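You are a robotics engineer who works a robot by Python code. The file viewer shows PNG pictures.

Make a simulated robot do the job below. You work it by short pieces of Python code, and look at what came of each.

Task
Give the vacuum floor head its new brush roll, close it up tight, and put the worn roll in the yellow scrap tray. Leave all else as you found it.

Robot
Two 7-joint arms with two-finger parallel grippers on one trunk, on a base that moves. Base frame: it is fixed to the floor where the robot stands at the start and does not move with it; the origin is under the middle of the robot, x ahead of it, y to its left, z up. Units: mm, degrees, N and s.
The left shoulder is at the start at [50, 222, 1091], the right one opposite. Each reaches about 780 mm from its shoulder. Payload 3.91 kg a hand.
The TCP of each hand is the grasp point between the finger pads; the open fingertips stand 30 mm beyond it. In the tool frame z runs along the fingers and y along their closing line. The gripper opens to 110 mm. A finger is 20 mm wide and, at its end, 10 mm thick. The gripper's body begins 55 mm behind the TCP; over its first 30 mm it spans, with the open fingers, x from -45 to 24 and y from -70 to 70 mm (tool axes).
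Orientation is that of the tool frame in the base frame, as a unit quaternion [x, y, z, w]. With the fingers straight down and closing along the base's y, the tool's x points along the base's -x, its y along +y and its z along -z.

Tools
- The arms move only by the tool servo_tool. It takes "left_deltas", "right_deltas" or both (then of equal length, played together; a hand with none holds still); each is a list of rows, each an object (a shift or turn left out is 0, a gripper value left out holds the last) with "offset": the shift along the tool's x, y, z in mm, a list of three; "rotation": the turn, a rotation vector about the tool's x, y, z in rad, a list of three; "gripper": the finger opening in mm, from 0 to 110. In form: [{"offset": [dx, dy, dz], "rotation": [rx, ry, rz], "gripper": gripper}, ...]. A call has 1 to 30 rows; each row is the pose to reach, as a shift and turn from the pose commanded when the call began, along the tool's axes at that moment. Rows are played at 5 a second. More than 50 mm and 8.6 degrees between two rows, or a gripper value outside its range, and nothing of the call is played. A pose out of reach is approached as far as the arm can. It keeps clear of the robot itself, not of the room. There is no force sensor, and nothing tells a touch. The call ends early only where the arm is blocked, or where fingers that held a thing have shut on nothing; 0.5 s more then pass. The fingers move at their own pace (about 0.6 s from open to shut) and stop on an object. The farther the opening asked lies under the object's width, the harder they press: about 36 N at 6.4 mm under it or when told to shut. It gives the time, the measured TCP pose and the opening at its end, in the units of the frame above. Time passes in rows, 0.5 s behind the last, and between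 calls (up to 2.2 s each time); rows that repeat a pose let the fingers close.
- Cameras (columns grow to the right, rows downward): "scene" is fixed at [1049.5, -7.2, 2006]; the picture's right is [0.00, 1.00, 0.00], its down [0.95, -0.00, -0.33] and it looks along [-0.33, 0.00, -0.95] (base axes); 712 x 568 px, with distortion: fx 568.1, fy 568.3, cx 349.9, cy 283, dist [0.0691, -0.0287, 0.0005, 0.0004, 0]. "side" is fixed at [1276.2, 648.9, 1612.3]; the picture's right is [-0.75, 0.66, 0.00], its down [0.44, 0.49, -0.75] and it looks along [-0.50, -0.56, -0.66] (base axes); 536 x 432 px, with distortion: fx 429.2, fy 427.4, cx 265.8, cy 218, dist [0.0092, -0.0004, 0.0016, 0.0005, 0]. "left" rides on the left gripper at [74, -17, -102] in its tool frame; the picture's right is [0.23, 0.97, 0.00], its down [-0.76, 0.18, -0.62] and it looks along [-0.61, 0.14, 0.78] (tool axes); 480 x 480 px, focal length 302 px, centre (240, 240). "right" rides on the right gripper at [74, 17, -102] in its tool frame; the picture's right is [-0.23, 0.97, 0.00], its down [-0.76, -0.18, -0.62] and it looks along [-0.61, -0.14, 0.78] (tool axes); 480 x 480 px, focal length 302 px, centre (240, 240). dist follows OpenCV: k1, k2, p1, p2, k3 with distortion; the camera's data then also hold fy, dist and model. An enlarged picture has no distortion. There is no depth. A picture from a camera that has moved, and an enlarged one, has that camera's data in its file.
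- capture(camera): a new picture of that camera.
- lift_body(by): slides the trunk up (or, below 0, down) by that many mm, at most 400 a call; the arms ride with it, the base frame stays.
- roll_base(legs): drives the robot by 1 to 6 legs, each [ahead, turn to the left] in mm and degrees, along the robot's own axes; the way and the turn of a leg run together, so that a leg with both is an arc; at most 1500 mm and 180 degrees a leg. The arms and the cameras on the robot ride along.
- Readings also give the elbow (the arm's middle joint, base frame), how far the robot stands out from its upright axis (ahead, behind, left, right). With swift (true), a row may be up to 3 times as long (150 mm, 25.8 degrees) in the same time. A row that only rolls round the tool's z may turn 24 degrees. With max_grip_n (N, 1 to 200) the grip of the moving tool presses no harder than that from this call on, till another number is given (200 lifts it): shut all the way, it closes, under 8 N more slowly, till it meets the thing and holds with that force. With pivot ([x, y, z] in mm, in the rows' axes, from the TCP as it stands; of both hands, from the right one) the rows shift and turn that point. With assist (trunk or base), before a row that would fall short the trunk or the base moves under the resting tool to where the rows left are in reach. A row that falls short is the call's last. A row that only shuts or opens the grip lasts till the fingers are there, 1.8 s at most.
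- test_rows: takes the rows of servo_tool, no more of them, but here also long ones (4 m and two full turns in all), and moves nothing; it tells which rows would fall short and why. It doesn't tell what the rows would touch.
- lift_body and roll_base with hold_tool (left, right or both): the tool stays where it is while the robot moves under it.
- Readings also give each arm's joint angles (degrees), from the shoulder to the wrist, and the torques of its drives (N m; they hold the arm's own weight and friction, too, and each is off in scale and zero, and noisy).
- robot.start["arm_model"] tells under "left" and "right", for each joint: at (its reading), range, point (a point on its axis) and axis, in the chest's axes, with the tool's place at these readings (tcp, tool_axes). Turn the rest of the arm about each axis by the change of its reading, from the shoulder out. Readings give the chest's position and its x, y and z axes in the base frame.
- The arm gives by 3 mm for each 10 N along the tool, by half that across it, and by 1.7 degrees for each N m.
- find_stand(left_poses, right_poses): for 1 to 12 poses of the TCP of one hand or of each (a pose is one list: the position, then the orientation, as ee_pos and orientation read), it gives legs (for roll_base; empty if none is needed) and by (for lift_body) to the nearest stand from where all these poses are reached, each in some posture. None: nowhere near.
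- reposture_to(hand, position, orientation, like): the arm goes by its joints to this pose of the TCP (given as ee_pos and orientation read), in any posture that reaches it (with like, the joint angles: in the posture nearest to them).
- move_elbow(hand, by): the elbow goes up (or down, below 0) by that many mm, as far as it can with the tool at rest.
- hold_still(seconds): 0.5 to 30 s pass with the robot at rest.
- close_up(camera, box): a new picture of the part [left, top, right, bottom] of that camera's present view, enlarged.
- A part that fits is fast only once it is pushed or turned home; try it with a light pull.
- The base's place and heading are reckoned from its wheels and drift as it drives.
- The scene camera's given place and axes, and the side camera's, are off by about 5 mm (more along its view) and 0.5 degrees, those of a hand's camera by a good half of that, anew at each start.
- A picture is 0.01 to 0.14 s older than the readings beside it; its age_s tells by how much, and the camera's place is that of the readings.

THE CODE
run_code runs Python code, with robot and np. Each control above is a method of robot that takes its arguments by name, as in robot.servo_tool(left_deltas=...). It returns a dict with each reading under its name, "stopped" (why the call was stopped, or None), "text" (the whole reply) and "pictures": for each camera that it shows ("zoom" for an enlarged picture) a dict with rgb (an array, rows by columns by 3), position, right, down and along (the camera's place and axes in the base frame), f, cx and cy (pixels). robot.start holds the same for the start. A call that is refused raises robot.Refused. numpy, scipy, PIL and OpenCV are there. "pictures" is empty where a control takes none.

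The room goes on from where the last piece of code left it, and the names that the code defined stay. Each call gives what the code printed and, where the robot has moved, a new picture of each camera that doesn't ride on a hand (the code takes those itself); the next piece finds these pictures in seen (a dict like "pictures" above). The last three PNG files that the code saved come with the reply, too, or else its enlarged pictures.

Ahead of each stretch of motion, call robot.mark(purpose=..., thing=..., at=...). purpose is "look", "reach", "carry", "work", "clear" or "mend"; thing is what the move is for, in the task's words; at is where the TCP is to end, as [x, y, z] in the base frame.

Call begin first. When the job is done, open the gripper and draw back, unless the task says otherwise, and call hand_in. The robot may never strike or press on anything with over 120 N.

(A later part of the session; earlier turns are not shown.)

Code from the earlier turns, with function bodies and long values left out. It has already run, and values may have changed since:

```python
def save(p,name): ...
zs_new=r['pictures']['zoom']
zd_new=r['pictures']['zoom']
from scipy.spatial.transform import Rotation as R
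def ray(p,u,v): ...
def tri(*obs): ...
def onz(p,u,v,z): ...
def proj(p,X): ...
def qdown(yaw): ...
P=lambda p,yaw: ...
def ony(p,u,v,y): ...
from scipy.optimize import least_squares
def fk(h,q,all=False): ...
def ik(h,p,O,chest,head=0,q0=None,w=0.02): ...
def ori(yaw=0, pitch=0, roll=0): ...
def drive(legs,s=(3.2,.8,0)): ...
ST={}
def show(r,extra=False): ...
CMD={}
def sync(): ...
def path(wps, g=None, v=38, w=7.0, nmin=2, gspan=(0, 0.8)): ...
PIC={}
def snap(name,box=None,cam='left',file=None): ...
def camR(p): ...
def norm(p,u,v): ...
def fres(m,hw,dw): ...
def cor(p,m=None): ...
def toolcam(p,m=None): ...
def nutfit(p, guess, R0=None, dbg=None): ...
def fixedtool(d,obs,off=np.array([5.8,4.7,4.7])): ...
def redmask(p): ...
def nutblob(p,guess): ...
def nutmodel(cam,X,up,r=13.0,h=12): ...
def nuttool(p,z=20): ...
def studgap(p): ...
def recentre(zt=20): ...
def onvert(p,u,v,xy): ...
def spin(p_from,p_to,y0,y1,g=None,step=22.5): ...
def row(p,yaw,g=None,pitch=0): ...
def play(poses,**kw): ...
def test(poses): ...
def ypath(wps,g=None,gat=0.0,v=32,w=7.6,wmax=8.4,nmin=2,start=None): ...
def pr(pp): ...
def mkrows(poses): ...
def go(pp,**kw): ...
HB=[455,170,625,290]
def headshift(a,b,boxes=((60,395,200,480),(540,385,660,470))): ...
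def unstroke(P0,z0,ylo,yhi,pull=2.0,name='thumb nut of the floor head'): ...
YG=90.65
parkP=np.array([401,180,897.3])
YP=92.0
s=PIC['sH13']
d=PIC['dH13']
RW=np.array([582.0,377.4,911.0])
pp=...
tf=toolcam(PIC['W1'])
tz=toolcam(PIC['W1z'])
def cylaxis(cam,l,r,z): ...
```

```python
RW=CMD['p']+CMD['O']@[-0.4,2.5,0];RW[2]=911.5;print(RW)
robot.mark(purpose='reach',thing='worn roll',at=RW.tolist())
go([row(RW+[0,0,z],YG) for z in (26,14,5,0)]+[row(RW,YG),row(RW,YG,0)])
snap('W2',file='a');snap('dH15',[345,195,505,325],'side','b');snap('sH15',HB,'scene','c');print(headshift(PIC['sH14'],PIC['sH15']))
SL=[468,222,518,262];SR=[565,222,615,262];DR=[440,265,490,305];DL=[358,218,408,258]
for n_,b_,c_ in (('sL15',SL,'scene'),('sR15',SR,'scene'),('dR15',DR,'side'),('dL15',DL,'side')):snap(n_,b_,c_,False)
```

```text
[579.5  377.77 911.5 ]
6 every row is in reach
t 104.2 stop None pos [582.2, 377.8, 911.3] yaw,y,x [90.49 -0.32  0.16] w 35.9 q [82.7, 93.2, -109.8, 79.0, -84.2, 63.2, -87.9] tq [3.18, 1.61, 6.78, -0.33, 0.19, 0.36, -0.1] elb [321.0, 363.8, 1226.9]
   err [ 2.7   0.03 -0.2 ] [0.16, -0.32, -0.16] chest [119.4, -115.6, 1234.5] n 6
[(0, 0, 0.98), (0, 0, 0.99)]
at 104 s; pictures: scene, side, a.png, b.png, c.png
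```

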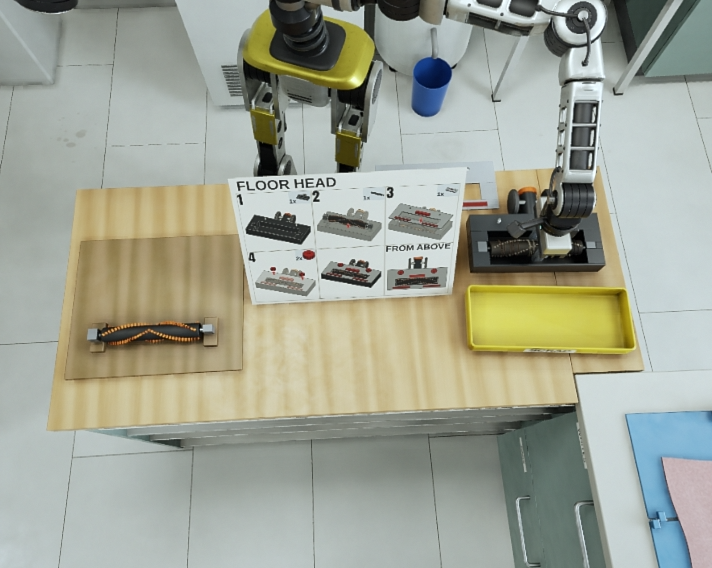

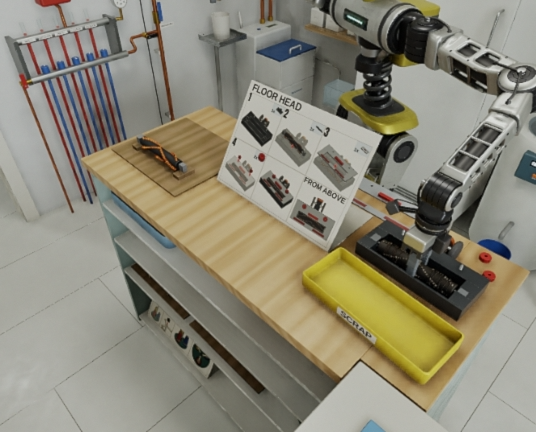

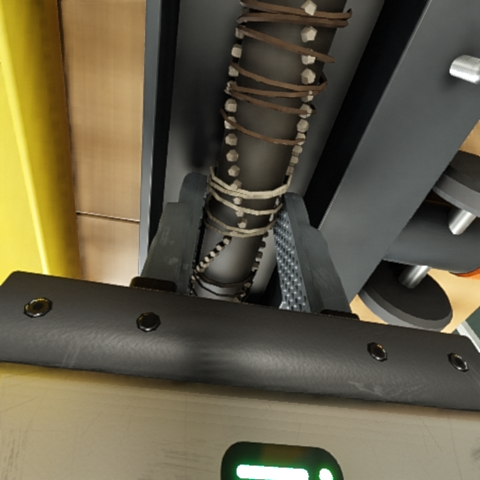

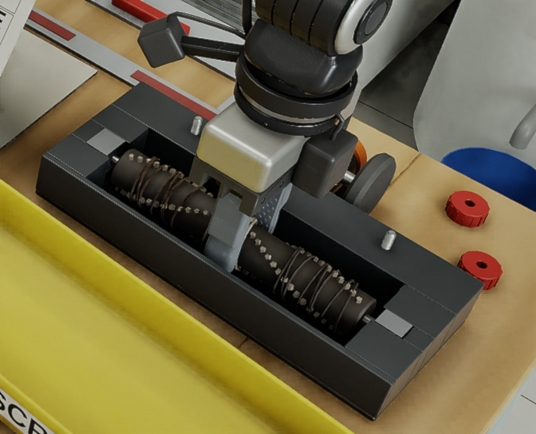

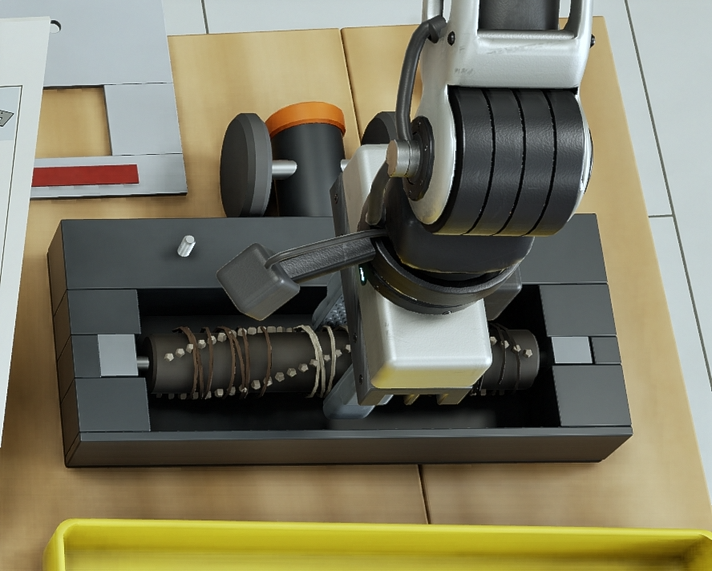

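```python
robot.mark(purpose='carry',thing='worn roll',at=(RW+[0,0,8]).tolist())
go([row(RW+[0,0,z],YG) for z in (1.5,4,8)])
for n_,b_,c_,f_ in (('sL16',SL,'scene',False),('sR16',SR,'scene',False),('dR16',DR,'side','a'),('dL16',DL,'side','b')):snap(n_,b_,c_,f_)
snap('sH16',HB,'scene','c');print(headshift(PIC['sH14'],PIC['sH16']));snap('W3',file=False)
```

```text
3 every row is in reach
t 105.3 stop None pos [582.2, 378.1, 918.4] yaw,y,x [90.49 -0.16  0.32] w 35.9 q [83.1, 93.9, -108.8, 79.8, -84.9, 64.8, -87.4] tq [4.2, 1.18, 8.57, 0.42, 0.37, 0.07, 0.05] elb [318.5, 367.5, 1230.5]
   err [ 2.7   0.33 -1.1 ] [0.33, -0.16, -0.16] chest [119.2, -115.4, 1234.5] n 3
[(0, -2, 0.98), (0, -2, 0.99)]
at 105 s; pictures: scene, side, a.png, b.png, c.png
```

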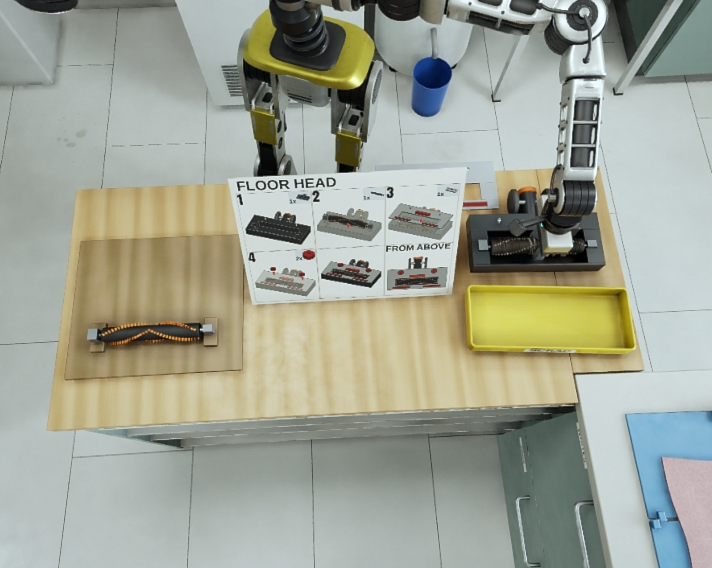

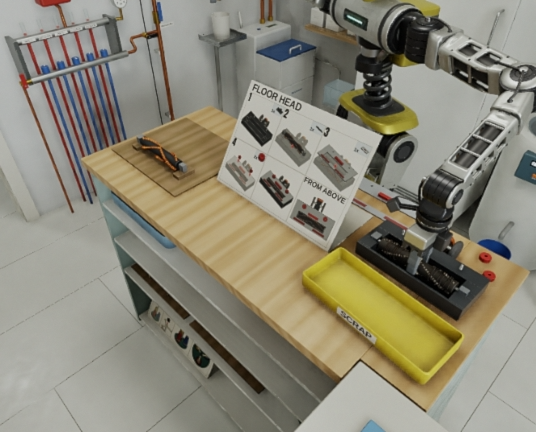

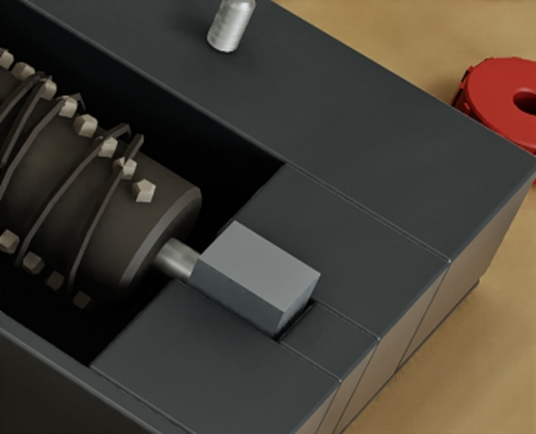

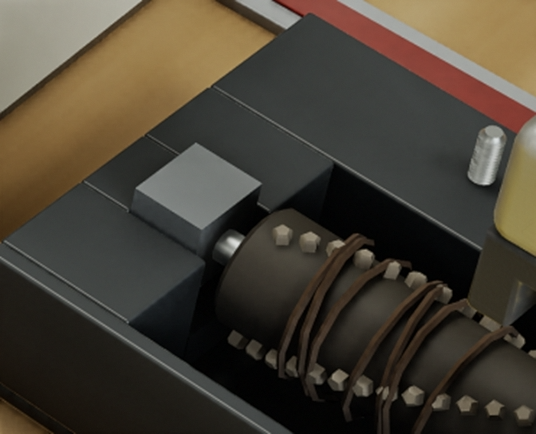

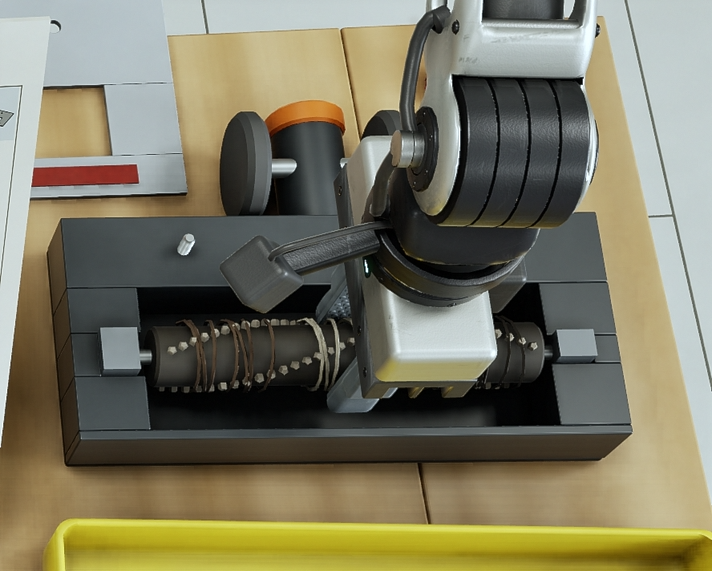

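```python
th=14;ax=np.array([731,380,885.0]);TR=ax-22.5*np.array([np.sin(np.radians(th)),0,-np.cos(np.radians(th))]);print(TR)
pp=[row(RW+[0,0,z],YG) for z in (13,21,31)]+ypath([(RW+[10,0,46],YG,1),([655,379,965],90,8),(TR+[-4,0,42],89.5,th),(TR+[0,0,8],89.5,th),(TR,89.5,th)],v=28,start=(RW+[0,0,31],YG,0))
pr(pp)
robot.mark(purpose='carry',thing='worn roll',at=TR.tolist())
go(pp)
snap('T1',file='a');snap('dT1',[295,235,475,385],'side','b');snap('sT1',[455,200,645,365],'scene','c')
```

```text
[725.56 380.   906.83]
[579.5 377.8 924.5] 91 0 None
[579.5 377.8 932.5] 91 0 None
[579.5 377.8 942.5] 91 0 None
[582.7 377.8 950.5] 91 0 None
[594.6 377.8 959.1] 91 2 None
[620.5 378.3 963.2] 90 4 None
[650.6 378.9 965. ] 90 8 None
[680.6 379.4 963. ] 90 10 None
[710.4 379.9 956.1] 90 13 None
[722.9 380.  943.8] 90 14 None
[725.6 380.  915.1] 90 14 None
[725.6 380.  908. ] 90 14 None
[725.6 380.  906.8] 90 14 None
13 every row is in reach
t 108.3 stop None pos [728.6, 379.5, 909.1] yaw,y,x [ 89.62 -14.22   0.2 ] w 35.9 q [74.8, 69.9, -104.2, 43.9, -69.0, 53.0, -103.8] tq [8.11, 2.57, 5.91, -1.36, 0.08, -0.27, -0.02] elb [425.2, 307.3, 1202.1]
   err [ 3.04 -0.5   2.27] [0.17, -0.22, 0.11] chest [119.5, -117.3, 1236.8] n 13
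at 108 s; pictures: scene, side, a.png, b.png, c.png
```

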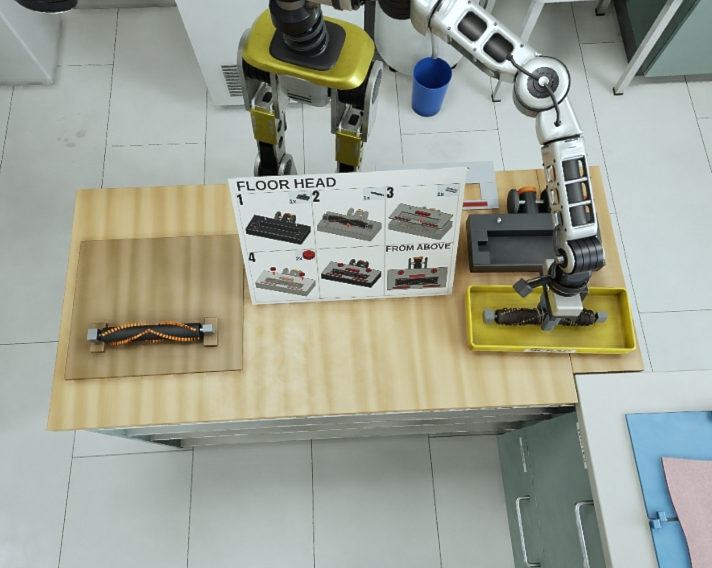

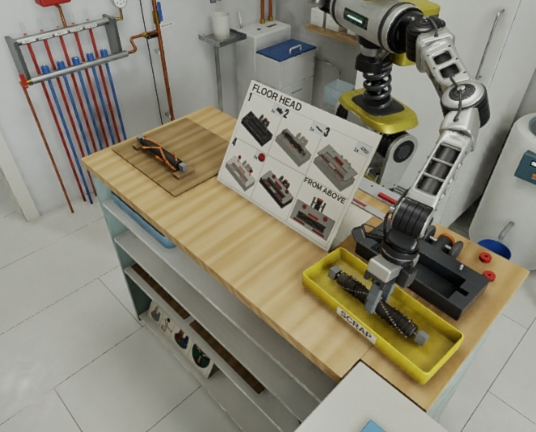

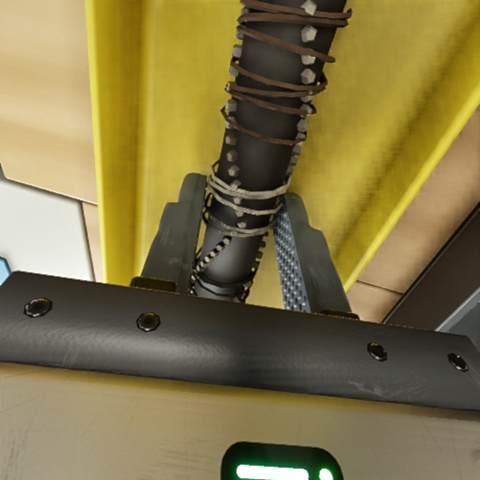

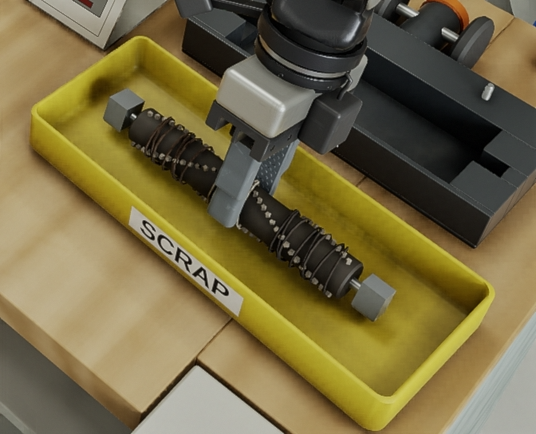

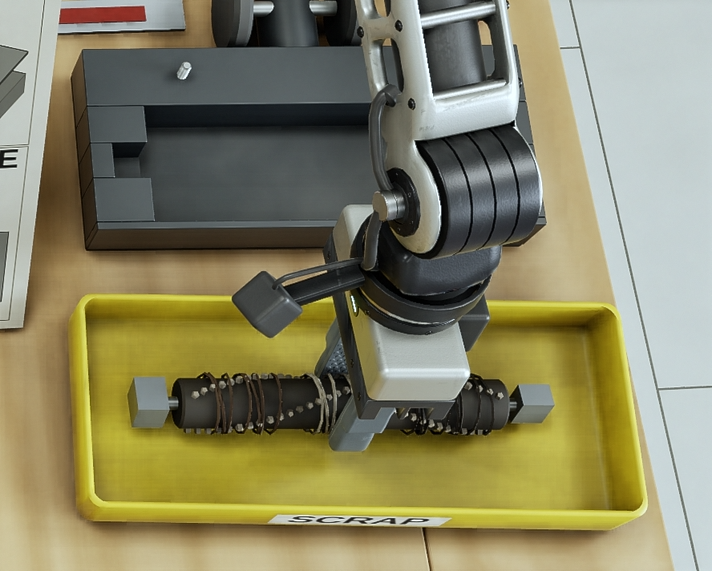

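```python
pp=[row(TR,89.5,56,th)]+ypath([(TR+[-10,0,45],90,th),([728,320,1015],108,7),([752,199,1060],144,0)],v=32)
pr(pp)
robot.mark(purpose='reach',thing='new brush roll',at=pp[-1][0].tolist())
r=go(pp);print(r['text'])
snap('sT2',[455,200,645,365],'scene','c');snap('sH17',HB,'scene',False)
for n_,b_,c_,f_ in (('sL17',SL,'scene',False),('sR17',SR,'scene',False),('dR17',DR,'side','a'),('dL17',DL,'side','b')):snap(n_,b_,c_,f_)
```

```text
[725.6 380.  906.8] 90 14 56
[721.1 380.  921.4] 90 14 None
[715.7 380.  948.1] 90 14 None
[717.4 371.2 973.8] 93 13 None
[722.5 346.7 997.2] 100 10 None
[ 727.9  320.5 1014.7] 108 7 None
[ 732.5  298.  1027.7] 115 5 None
[ 737.1  274.9 1039.7] 121 4 None
[ 741.8  251.  1049.7] 129 2 None
[ 746.7  226.3 1056.7] 136 1 None
[ 750.2  208.2 1059.5] 141 0 None
[ 752.  199. 1060.] 144 0 None
12 every row is in reach
t 111.3 stop None pos [754.4, 198.4, 1058.4] yaw,y,x [144.    -0.11   0.33] w 55.9 q [100.6, 57.1, -106.3, 56.7, -81.3, 87.0, -20.0] tq [10.81, -1.38, 7.27, -0.68, 0.06, -0.11, -0.1] elb [471.2, 257.0, 1257.0]
   err [ 2.4 -0.6 -1.6] [0.33, -0.11, -0.0] chest [119.2, -116.2, 1233.6] n 12
time: 111.3
left_ee_pos: [754.4, 198.4, 1058.4]
left_orientation: [0.951, -0.309, 0.0, -0.003]
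left_gripper_width: 55.9
left_joint angles: [100.6, 57.1, -106.3, 56.7, -81.3, 87.0, -20.0]
left_joint torques: [10.81, -1.38, 7.27, -0.68, 0.06, -0.11, -0.1]
left_elbow: [471.2, 257.0, 1257.0]
right_ee_pos: [315.2, -739.4, 1225.0]
right_orientation: [0.15, 0.989, 0.0, 0.0]
right_gripper_width: 110.1
right_joint angles: [113.8, 3.1, 82.9, 76.3, 68.0, 100.6, 97.1]
right_joint torques: [11.58, -2.05, -5.78, -1.45, 0.05, 0.03, 0.07]
right_elbow: [352.7, -457.1, 1355.1]
left joints allow a turn about the tool's z of: [150.0, -190.0]
trunk travel left (down, up): [-477.0, 5.0]
robot x, y, heading: [119.4, -114.7, -17.4]
stands out: [613.0, 293.0, 550.0, 606.0]
chest position: [119.2, -116.2, 1233.6]
chest axes: [[0.9548, -0.2972, 0.0], [0.2972, 0.9548, 0.0], [0.0, 0.0, 1.0]]
at 111 s; pictures: scene, side, c.png, a.png, b.png
```

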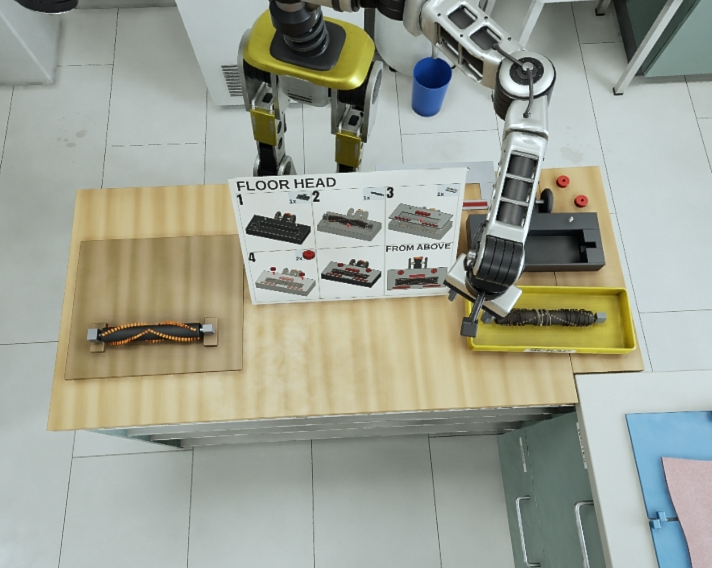

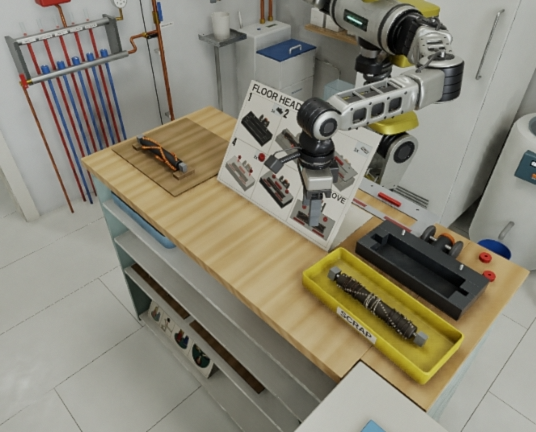

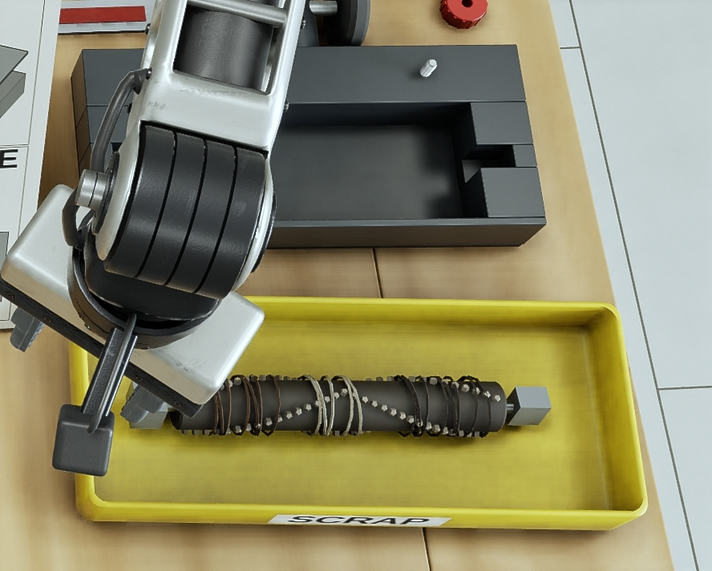

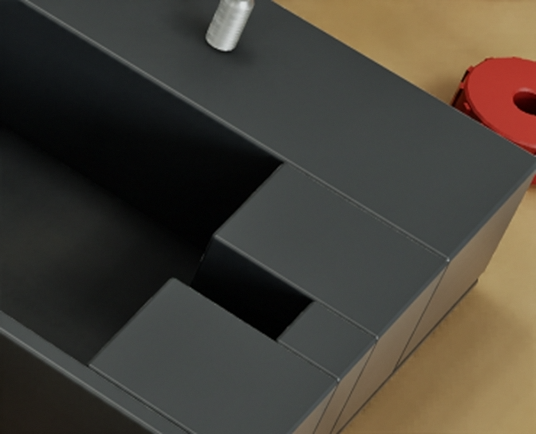

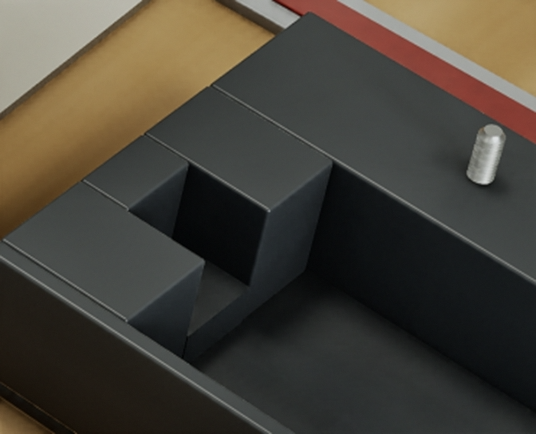

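```python
def resync(yaw_hint):
    sync();e=(R.from_matrix(CMD['O'])*R.from_quat([0,1,0,0]).inv()).as_euler('zyx',degrees=True)[0]
    e+=360*round((yaw_hint-e)/360);CMD['yaw']=e;CMD['pitch']=0;CMD['O']=ori(e)
robot.mark(purpose='reach',thing='new brush roll',at=[763,-405,1060])
r=robot.roll_base(legs=[[0,-50.6]]);show(r,True);resync(93)
snap('N1',file='a');snap('sN1',[78,285,228,385],'scene','b');snap('dN1',[95,55,225,195],'side','c')
for n_,b_,c_,f_ in (('sL18',SL,'scene',False),('sR18',SR,'scene',False),('dR18',DR,'side',False),('dL18',DL,'side',False),('sH18',HB,'scene',False)):snap(n_,b_,c_,f_)
```

```text
t 114.3 stop None pos [762.7, -414.0, 1059.7] yaw,y,x [92.75 -0.24 -0.08] w 55.9 q [100.6, 57.2, -106.2, 56.8, -81.4, 86.9, -20.2] tq [10.06, -1.52, 6.9, -0.86, 0.12, -0.09, -0.02] elb [631.9, -155.0, 1262.4]
time: 114.3
left_ee_pos: [762.7, -414.0, 1059.7]
left_orientation: [0.724, -0.69, 0.002, -0.001]
left_gripper_width: 55.9
left_joint angles: [100.6, 57.2, -106.2, 56.8, -81.4, 86.9, -20.2]
left_joint torques: [10.06, -1.52, 6.9, -0.86, 0.12, -0.09, -0.02]
left_elbow: [631.9, -155.0, 1262.4]
right_ee_pos: [-242.6, -660.6, 1224.9]
right_orientation: [0.563, 0.826, 0.0, 0.0]
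right_gripper_width: 110.1
right_joint angles: [113.7, 3.1, 82.9, 76.2, 68.0, 100.6, 97.1]
right_joint torques: [11.38, -1.78, -5.83, -1.41, 0.03, 0.02, 0.07]
right_elbow: [-2.9, -509.2, 1357.3]
trunk travel left (down, up): [-475.0, 7.0]
robot x, y, heading: [118.4, -117.5, -68.6]
stands out: [613.0, 293.0, 550.0, 606.0]
chest position: [119.0, -116.3, 1233.6]
chest axes: [[0.3667, -0.9303, -0.0001], [0.9303, 0.3667, 0.0002], [-0.0002, -0.0002, 1.0]]
at 114 s; pictures: scene, side, a.png, b.png, c.png
```

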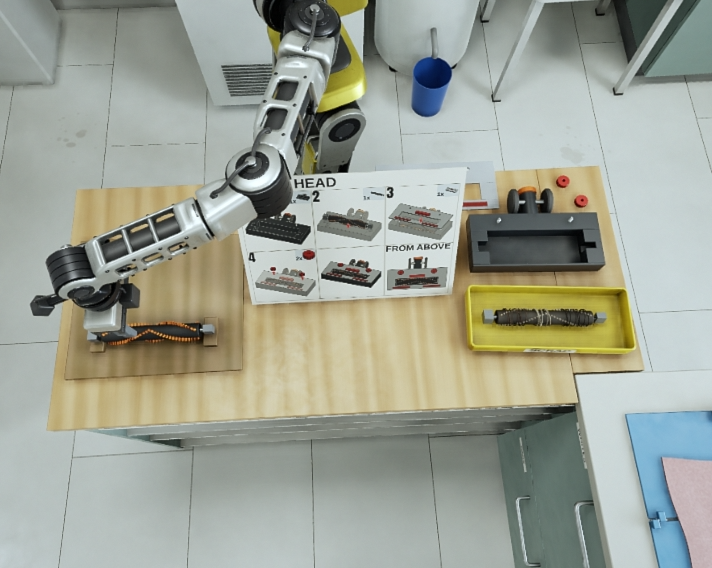

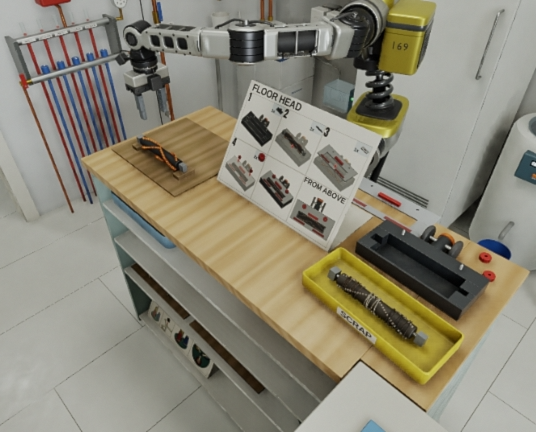

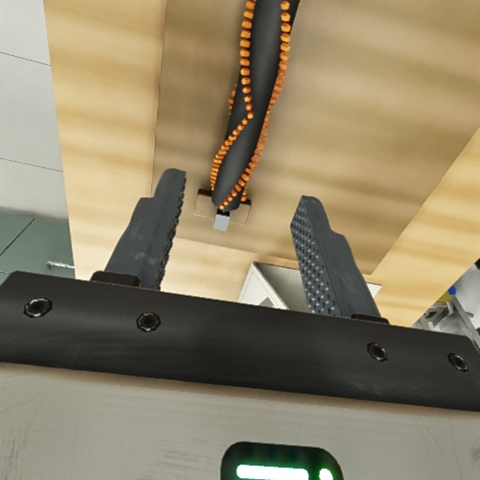

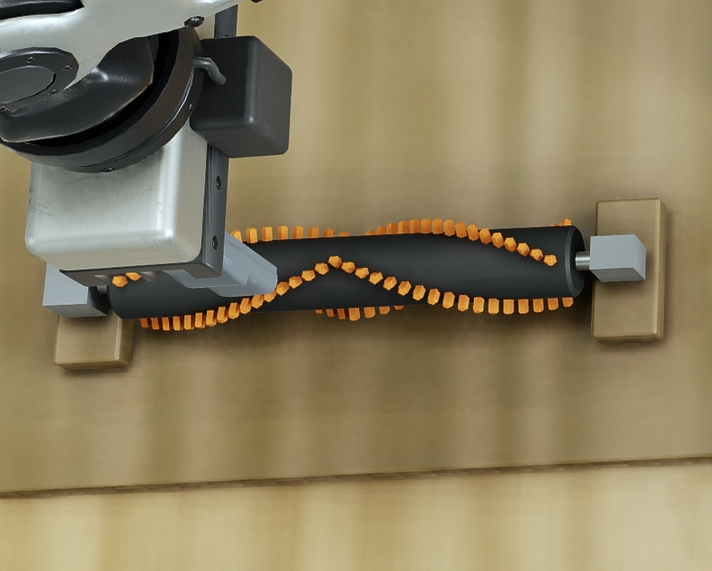

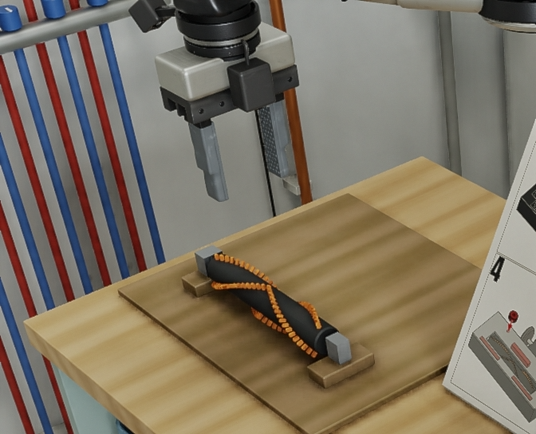

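```python
snap('N1a',[215,0,345,130],'left','a');snap('N1b',[185,170,260,245],'left','b');snap('dN1z',[125,90,200,180],'side','c')
O=R.from_quat(ST['left_orientation']).as_matrix();T=np.array(ST['left_ee_pos']);w=55.9+1.6
X,res=tri((PIC['sN1'],277,268),(PIC['dN1'],230,196));print(X,res,X-(T+O@[-9.75,-w/2,30]))
print('V',tri((zs_new,336,261),(zd_new,256,176)))
c=cor(PIC['N1'])
for z in (899,902,905):print(onz(c,250,116,z+10),onz(c,221,223,z))
```

```text
[ 803.58 -376.98 1035.45] [0.1, 0.1] [12.5  25.94  5.64]
V (array([ 771.66, -398.36,  917.92]), [0.7, 0.7])
[ 758.09 -422.48  909.  ] [ 755.04 -307.13  899.  ]
[ 758.4  -423.28  912.  ] [ 755.37 -309.22  902.  ]
[ 758.72 -424.09  915.  ] [ 755.7  -311.32  905.  ]
at 114 s; pictures: a.png, b.png, c.png
```

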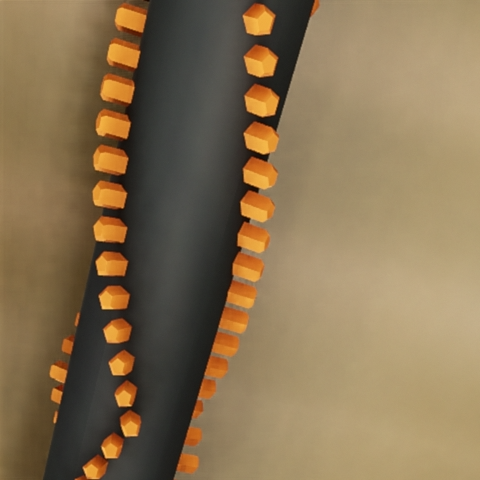

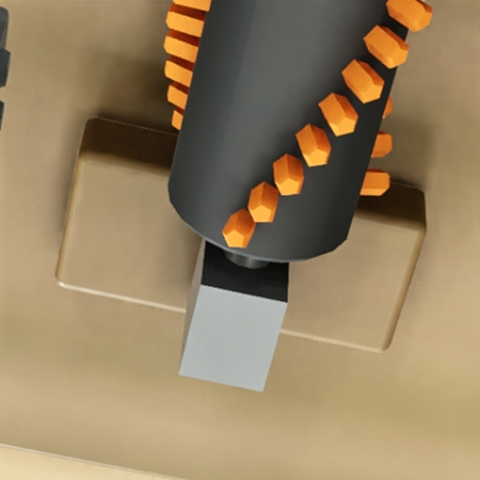

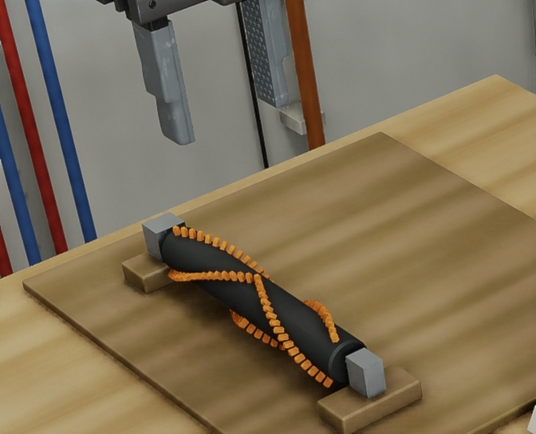

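```python
ca=cor(PIC['N1a']);cb=cor(PIC['N1b'])
A,dA=cylaxis(ca,(151,5),(304,35),893);M,dM=cylaxis(ca,(50,450),(174,477),893);B,dB=cylaxis(cb,(178,150),(362,185),893)
blk=np.array([onz(cb,*uv,904) for uv in [(201,285),(288,302),(262,391),(179,374)]]);print(A,dA,M,dM,B,dB,blk,blk.mean(0))
print(np.degrees(np.arctan2(*(B-A)[[1,0]])),np.degrees(np.arctan2(*(blk.mean(0)-A)[[1,0]])))
YN=np.degrees(np.arctan2(*(blk.mean(0)-A)[[1,0]]))
RN=np.array([M[0],-422.8,915.4])
assert abs(RN[0]-758.5)<2 and abs(YN-92)<2
robot.mark(purpose='reach',thing='new brush roll',at=(RN+[0,0,38]).tolist())
r=go(ypath([(RN+[0,0,38],YN)],v=26))
snap('N2',file='a');snap('N2a',[150,0,400,310],'left','b');snap('dN2',[100,20,330,200],'side','c')
```

```text
[ 760.06 -494.63  893.  ] 29.52681431898935 [ 757.99 -409.46  893.  ] 29.80682825034505 [ 755.99 -336.98  893.  ] 29.58147793668168 [[ 762.53 -319.58  904.  ]
 [ 748.42 -320.2   904.  ]
 [ 748.13 -301.86  904.  ]
 [ 762.11 -301.52  904.  ]] [ 755.3  -310.79  904.  ]
91.47766058099117 91.48433054672604
6 every row is in reach
t 115.9 stop None pos [758.4, -425.4, 952.6] yaw,y,x [91.78 -0.16  0.  ] w 55.9 q [86.7, 53.0, -105.9, 51.6, -80.0, 74.3, -22.2] tq [10.92, 0.27, 6.37, -0.89, -0.01, -0.16, 0.04] elb [625.7, -178.3, 1214.5]
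   err [ 0.41 -2.6  -0.8 ] [0.0, -0.16, 0.3] chest [119.2, -116.1, 1233.6] n 6
at 116 s; pictures: scene, side, a.png, b.png, c.png
```

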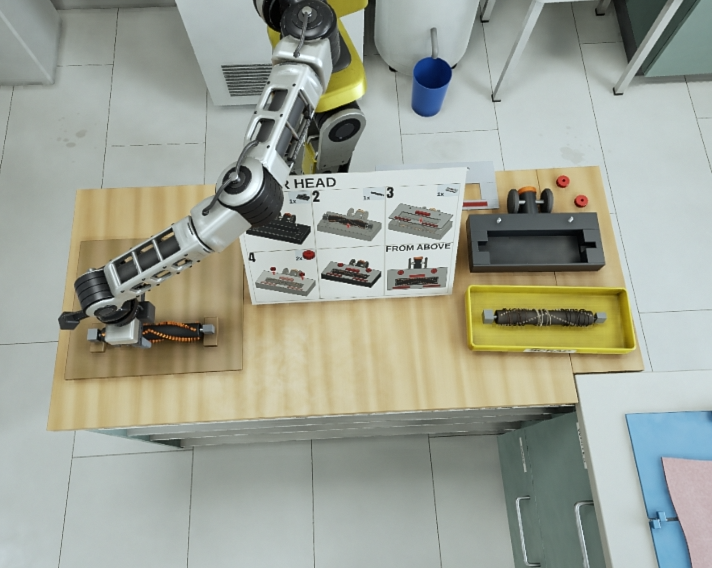

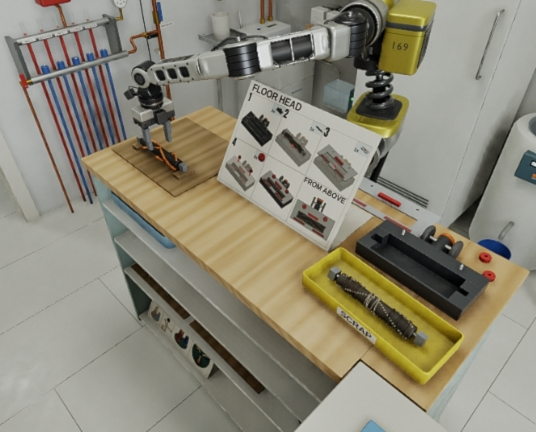

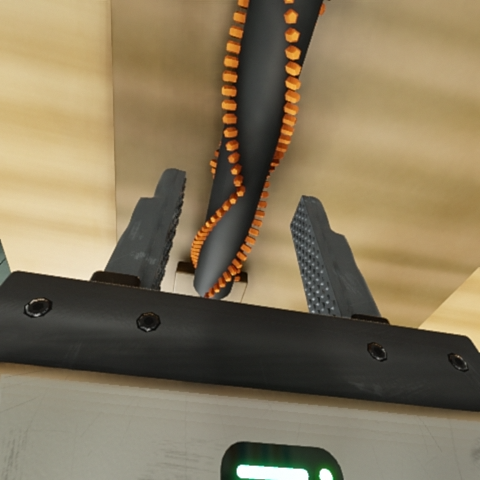

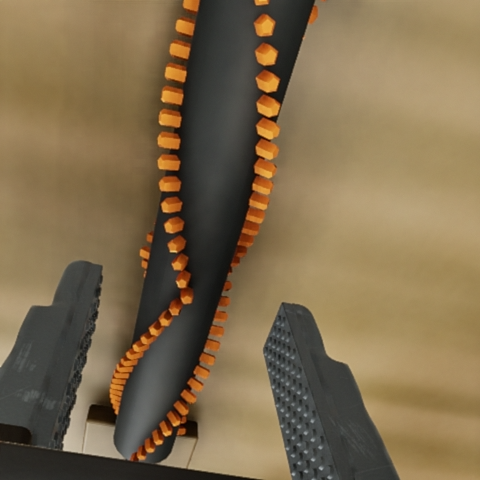

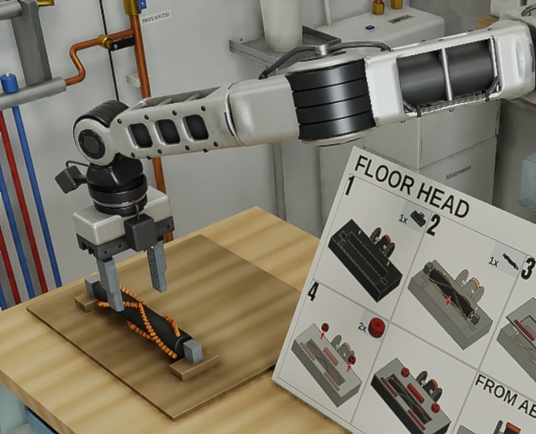

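```python
def edgepts(p,v,u0,u1):
    # dark body edges along a row
    g=p['rgb'][v-1:v+2,:,0].astype(float).mean(0);out=[]
    for u in (u0,u1):
        d=np.abs(np.diff(g[u-6:u+7]));k=np.argmax(d);sl=slice(max(k-1,0),k+2);out.append((u-6+0.5+(np.arange(12)[sl]@d[sl])/d[sl].sum(),v))
    return out
tz=toolcam(PIC['N2a'])
print('V',tri((cor(PIC['N2a']),187,297),(ca,130,426)),onz(tz,187,297,41))
pL=[edgepts(PIC['N2a'],v,a,b)[0] for v,a,b in[(14,197,305),(218,157,250),(310,137,215),(440,114,175)]]
pR=[edgepts(PIC['N2a'],v,a,b)[1] for v,a,b in[(40,197,301),(80,157,287),(305,137,217),(440,114,175)]];print(pL,pR)
def fitcyl(cam,pL,pR,z=None,r=None):
    def f(x):
        zz=x[2] if z is None else z;rr=x[3] if r is None else r
        a=np.array([0,x[0],zz]);d=np.array([1,np.radians(x[1]),0]);o=[]
        for s,P in((1,pL),(-1,pR)):
            for uv in P:
                c,v=ray(cam,*uv);n=np.cross(d,v);n/=np.linalg.norm(n);o.append(abs((a-c)@n)-rr)
        return o
    s=least_squares(f,[0,0,z or 50,15]);return s.x,s.fun
print(fitcyl(tz,pL,pR,z=60.5),fitcyl(tz,pL,pR,r=15))
```

```text
V (array([ 758.03, -424.27,  913.48]), [0.5, 0.5]) [-1.07  0.06 41.  ]
[(np.float64(196.75), 14), (np.float64(156.20992366412213), 218), (np.float64(137.8671875), 310), (np.float64(113.23887240356083), 440)] [(np.float64(301.7652519893899), 40), (np.float64(289.198224852071), 80), (np.float64(217.40774907749076), 305), (np.float64(174.44082840236686), 440)]
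(array([-0.01,  0.11, 60.97, 14.94]), array([ 0.02,  0.1 ,  0.18, -0.3 ,  0.09,  0.12, -0.05, -0.16])) (array([ 0.07,  0.11, 61.16, 15.  ]), array([ 0.02,  0.1 ,  0.18, -0.3 ,  0.09,  0.12, -0.05, -0.16]))
at 116 s; pictures: none, as the robot has not moved
```

```python
RN=CMD['p']+CMD['O']@[-0.6,0,38];YN=YN-0.1;print(RN,YN)
robot.mark(purpose='reach',thing='new brush roll',at=RN.tolist())
go([row(RN+[0,0,z],YN) for z in (30,17,6,0)]+[row(RN,YN,48),row(RN,YN,0)])
snap('N3',file='a');snap('sN3',[78,285,228,385],'scene','b');snap('dN3',[100,20,330,200],'side','c');snap('N3a',[150,0,400,310],'left',False)
```

```text
[ 757.97 -422.2   915.4 ] 91.38433054672605
6 every row is in reach
t 118.3 stop None pos [758.6, -422.1, 912.9] yaw,y,x [91.3  -0.16  0.  ] w 36.0 q [81.5, 51.0, -105.4, 47.9, -79.0, 70.0, -24.5] tq [10.85, 0.9, 5.69, -1.01, 0.09, -0.07, -0.05] elb [618.0, -188.6, 1199.2]
   err [ 0.63  0.1  -2.5 ] [0.0, -0.16, -0.09] chest [119.2, -116.2, 1233.6] n 6
at 118 s; pictures: scene, side, a.png, b.png, c.png
```

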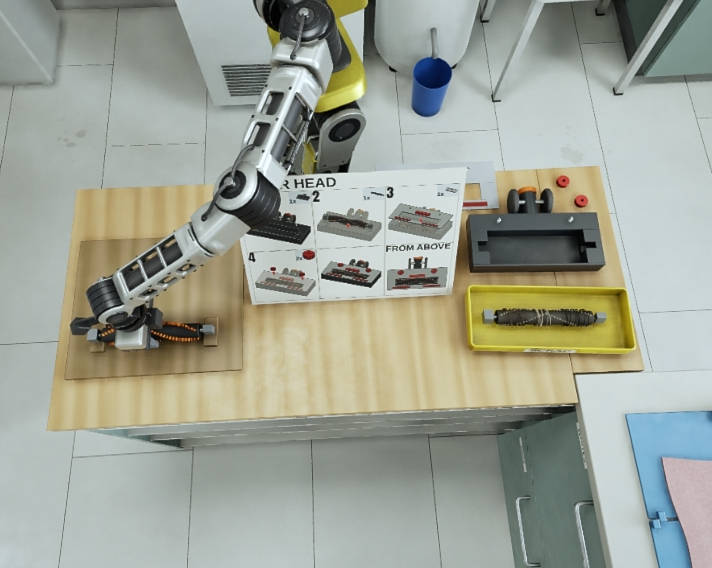

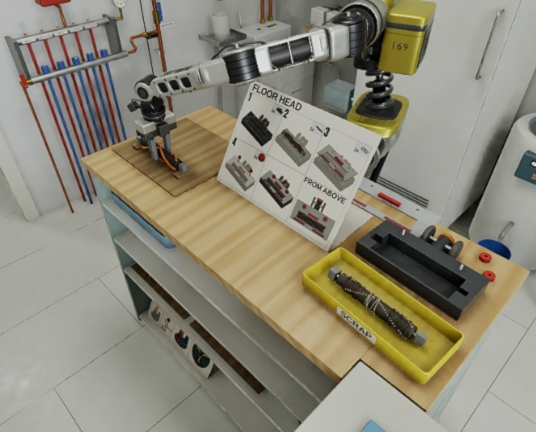

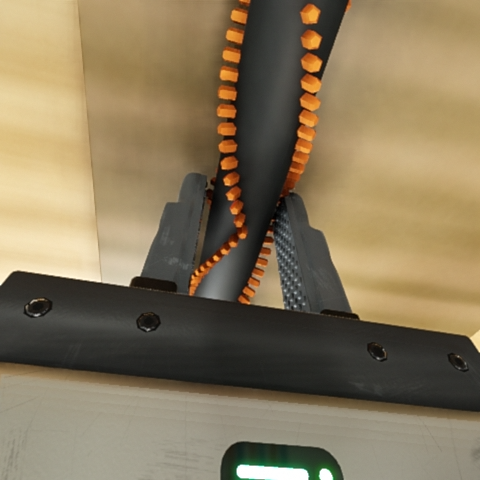

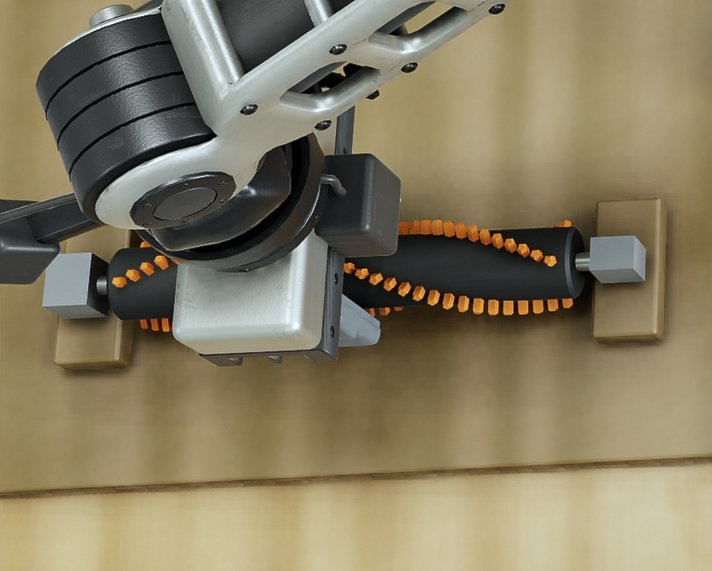

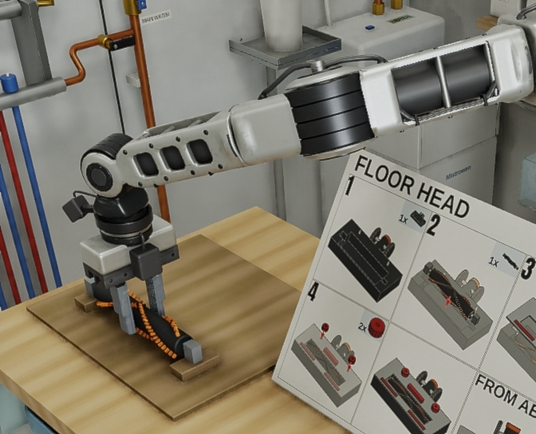

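```python
robot.mark(purpose='carry',thing='new brush roll',at=[758,-422,1060])
r=go(ypath([(RN+[0,0,14],YN),([RN[0],RN[1],1060],YN)],v=30))
snap('N4',file='a')
assert r['left_gripper_width']>34 and r['left_elbow'][2]>1230
robot.mark(purpose='carry',thing='new brush roll',at=[757,190,1060])
r=robot.roll_base(legs=[[0,51.0]]);show(r,True);resync(142)
snap('N5',file='b');snap('sN5',[400,230,580,390],'scene','c');snap('dN5',[230,130,400,290],'side',False)
```

```text
7 every row is in reach
t 120.1 stop None pos [757.4, -423.4, 1060.0] yaw,y,x [91.46 -0.16  0.  ] w 36.0 q [100.4, 55.9, -106.1, 56.3, -81.2, 87.0, -20.7] tq [10.83, -1.79, 7.48, -0.85, 0.17, -0.05, -0.09] elb [625.1, -161.9, 1263.3]
   err [-0.57 -1.2   0.  ] [0.0, -0.16, 0.07] chest [118.7, -116.7, 1234.4] n 7
t 122.9 stop None pos [748.0, 205.6, 1059.8] yaw,y,x [144.11  -0.14   0.07] w 36.0 q [100.4, 55.9, -106.0, 56.3, -81.2, 87.0, -20.7] tq [10.97, -1.36, 7.1, -0.37, -0.02, -0.06, -0.01] elb [461.8, 261.2, 1263.4]
time: 122.9
left_ee_pos: [748.0, 205.6, 1059.8]
left_orientation: [0.951, -0.308, 0.001, -0.001]
left_gripper_width: 36.0
left_joint angles: [100.4, 55.9, -106.0, 56.3, -81.2, 87.0, -20.7]
left_joint torques: [10.97, -1.36, 7.1, -0.37, -0.02, -0.06, -0.01]
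left_elbow: [461.8, 261.2, 1263.4]
right_ee_pos: [333.8, -734.0, 1225.4]
right_orientation: [0.136, 0.991, 0.0, 0.0]
right_gripper_width: 110.1
right_joint angles: [113.7, 3.1, 82.9, 76.4, 68.0, 100.6, 97.0]
right_joint torques: [12.15, -1.6, -5.75, -1.34, 0.08, 0.04, 0.1]
right_elbow: [356.4, -452.6, 1355.6]
trunk travel left (down, up): [-476.0, 6.0]
robot x, y, heading: [123.4, -118.2, -15.6]
stands out: [618.0, 293.0, 541.0, 606.0]
chest position: [118.7, -116.9, 1234.4]
chest axes: [[0.9625, -0.2711, -0.0001], [0.2711, 0.9625, 0.0002], [0.0, -0.0002, 1.0]]
at 123 s; pictures: scene, side, a.png, b.png, c.png
```

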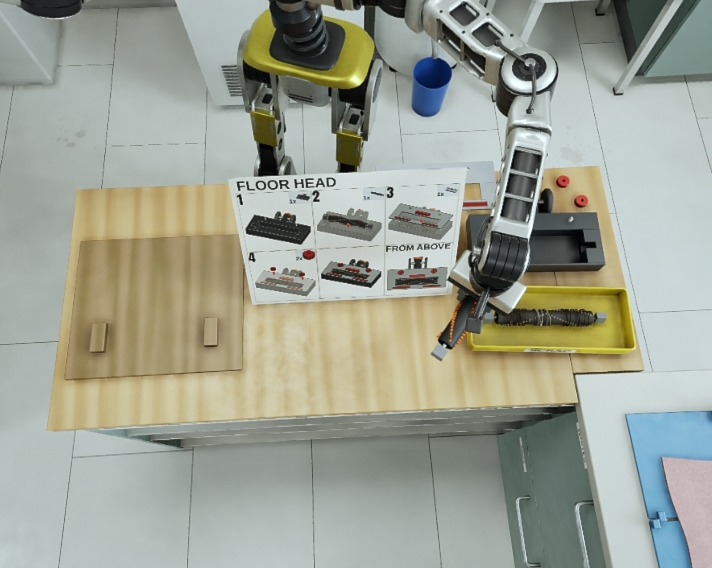

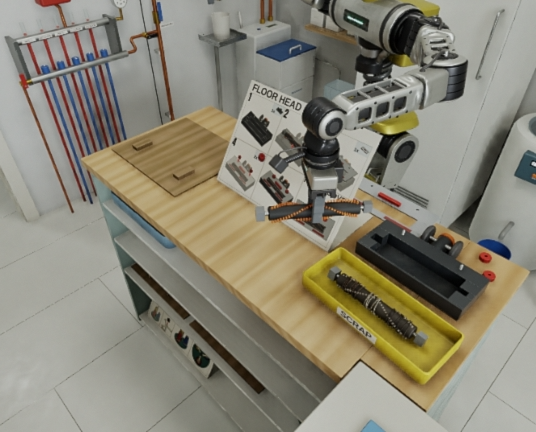

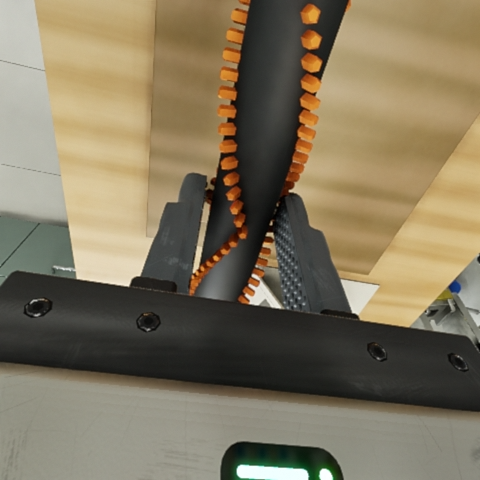

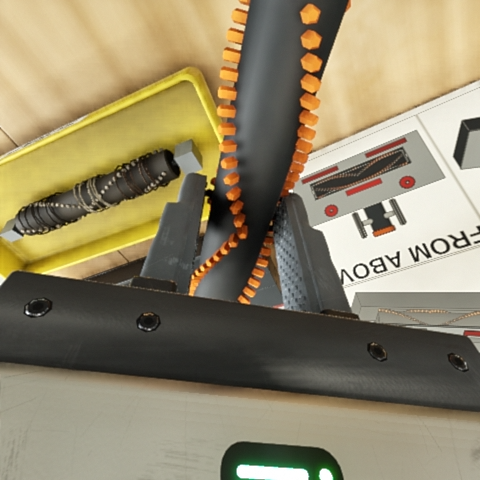

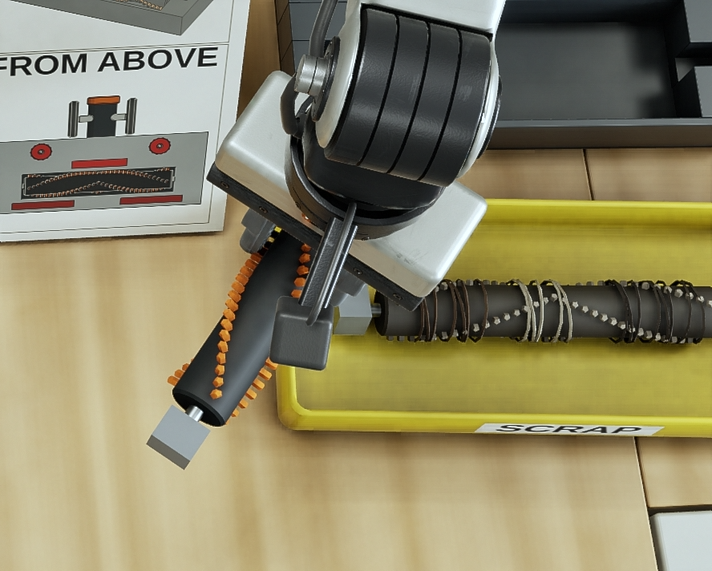

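```python
def tolocal(p,X): return R.from_quat(p['quat']).as_matrix().T@(X-p['tcp'])
ds=[]
for a,b,z in [((53,469),(270,362),1165),((107,475),(326,369),1165),((264,313),(487,203),1170)]:
    A=onz(PIC['sT2'],*a,z);B=onz(PIC['sN5'],*b,z);ds.append((PIC['sN5']['tcp']-PIC['sT2']['tcp'])-(B-A))
print(ds);dr=np.mean(ds,0);dr[2]=0
# treat the tangential part as a turn about the base
rad=np.array([632,320,0.]);ang=np.cross(rad,dr)[2]/(rad@rad);print(np.degrees(ang))
def drift(p):
    p=np.array(p,float);return p+dr+np.cross([0,0,ang],p-[751,202,0])
RI=drift(RW+[2.5,0,0]);YI=YG+np.degrees(ang);print(RI,YI)
pp=ypath([([700,315,1030],118),([620,368,980],98),(RI+[0,0,34],YI)],v=30)
pr(pp)
robot.mark(purpose='carry',thing='new brush roll',at=pp[-1][0].tolist())
go(pp)
def four(k,files=(False,False,False,False)):
    for n_,b_,c_,f_ in zip(('sL','sR','dL','dR'),(SL,SR,DL,DR),('scene','scene','side','side'),files):snap(n_+str(k),b_,c_,f_)
four(20)
snap('I1',file='a');snap('dH20',[345,195,505,325],'side','b');snap('sH20',HB,'scene','c')
```

```text
[array([-0.19, -0.11,  1.4 ]), array([-0.56, -0.3 ,  1.4 ]), array([-0.64, -0.31,  1.4 ])]
-0.0004681136584205973
[581.53 377.53 911.5 ] 90.64953188634159
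[ 744.8  220.4 1057.9] 141 0 None
[ 736.5  248.3 1052.7] 135 0 None
[ 724.8  276.  1045.4] 129 0 None
[ 711.   300.1 1036.8] 122 0 None
[ 695.5  320.1 1027.3] 116 0 None
[ 675.3  338.  1015.4] 110 0 None
[ 651.5  353.5 1001.2] 105 0 None
[627.4 365.2 985.4] 100 0 None
[605.1 372.7 967.8] 95 0 None
[589.4 376.4 953.2] 92 0 None
[581.5 377.5 945.5] 91 0 None
11 every row is in reach
t 125.6 stop None pos [582.0, 380.2, 945.9] yaw,y,x [90.65 -0.16  0.  ] w 36.0 q [88.8, 93.7, -108.0, 80.9, -86.8, 70.9, -87.1] tq [3.99, 0.0, 8.07, -0.68, 0.2, -0.03, -0.06] elb [304.7, 368.0, 1225.6]
   err [0.47 2.67 0.4 ] [0.0, -0.16, -0.0] chest [118.6, -116.5, 1234.4] n 11
at 126 s; pictures: scene, side, a.png, b.png, c.png
```

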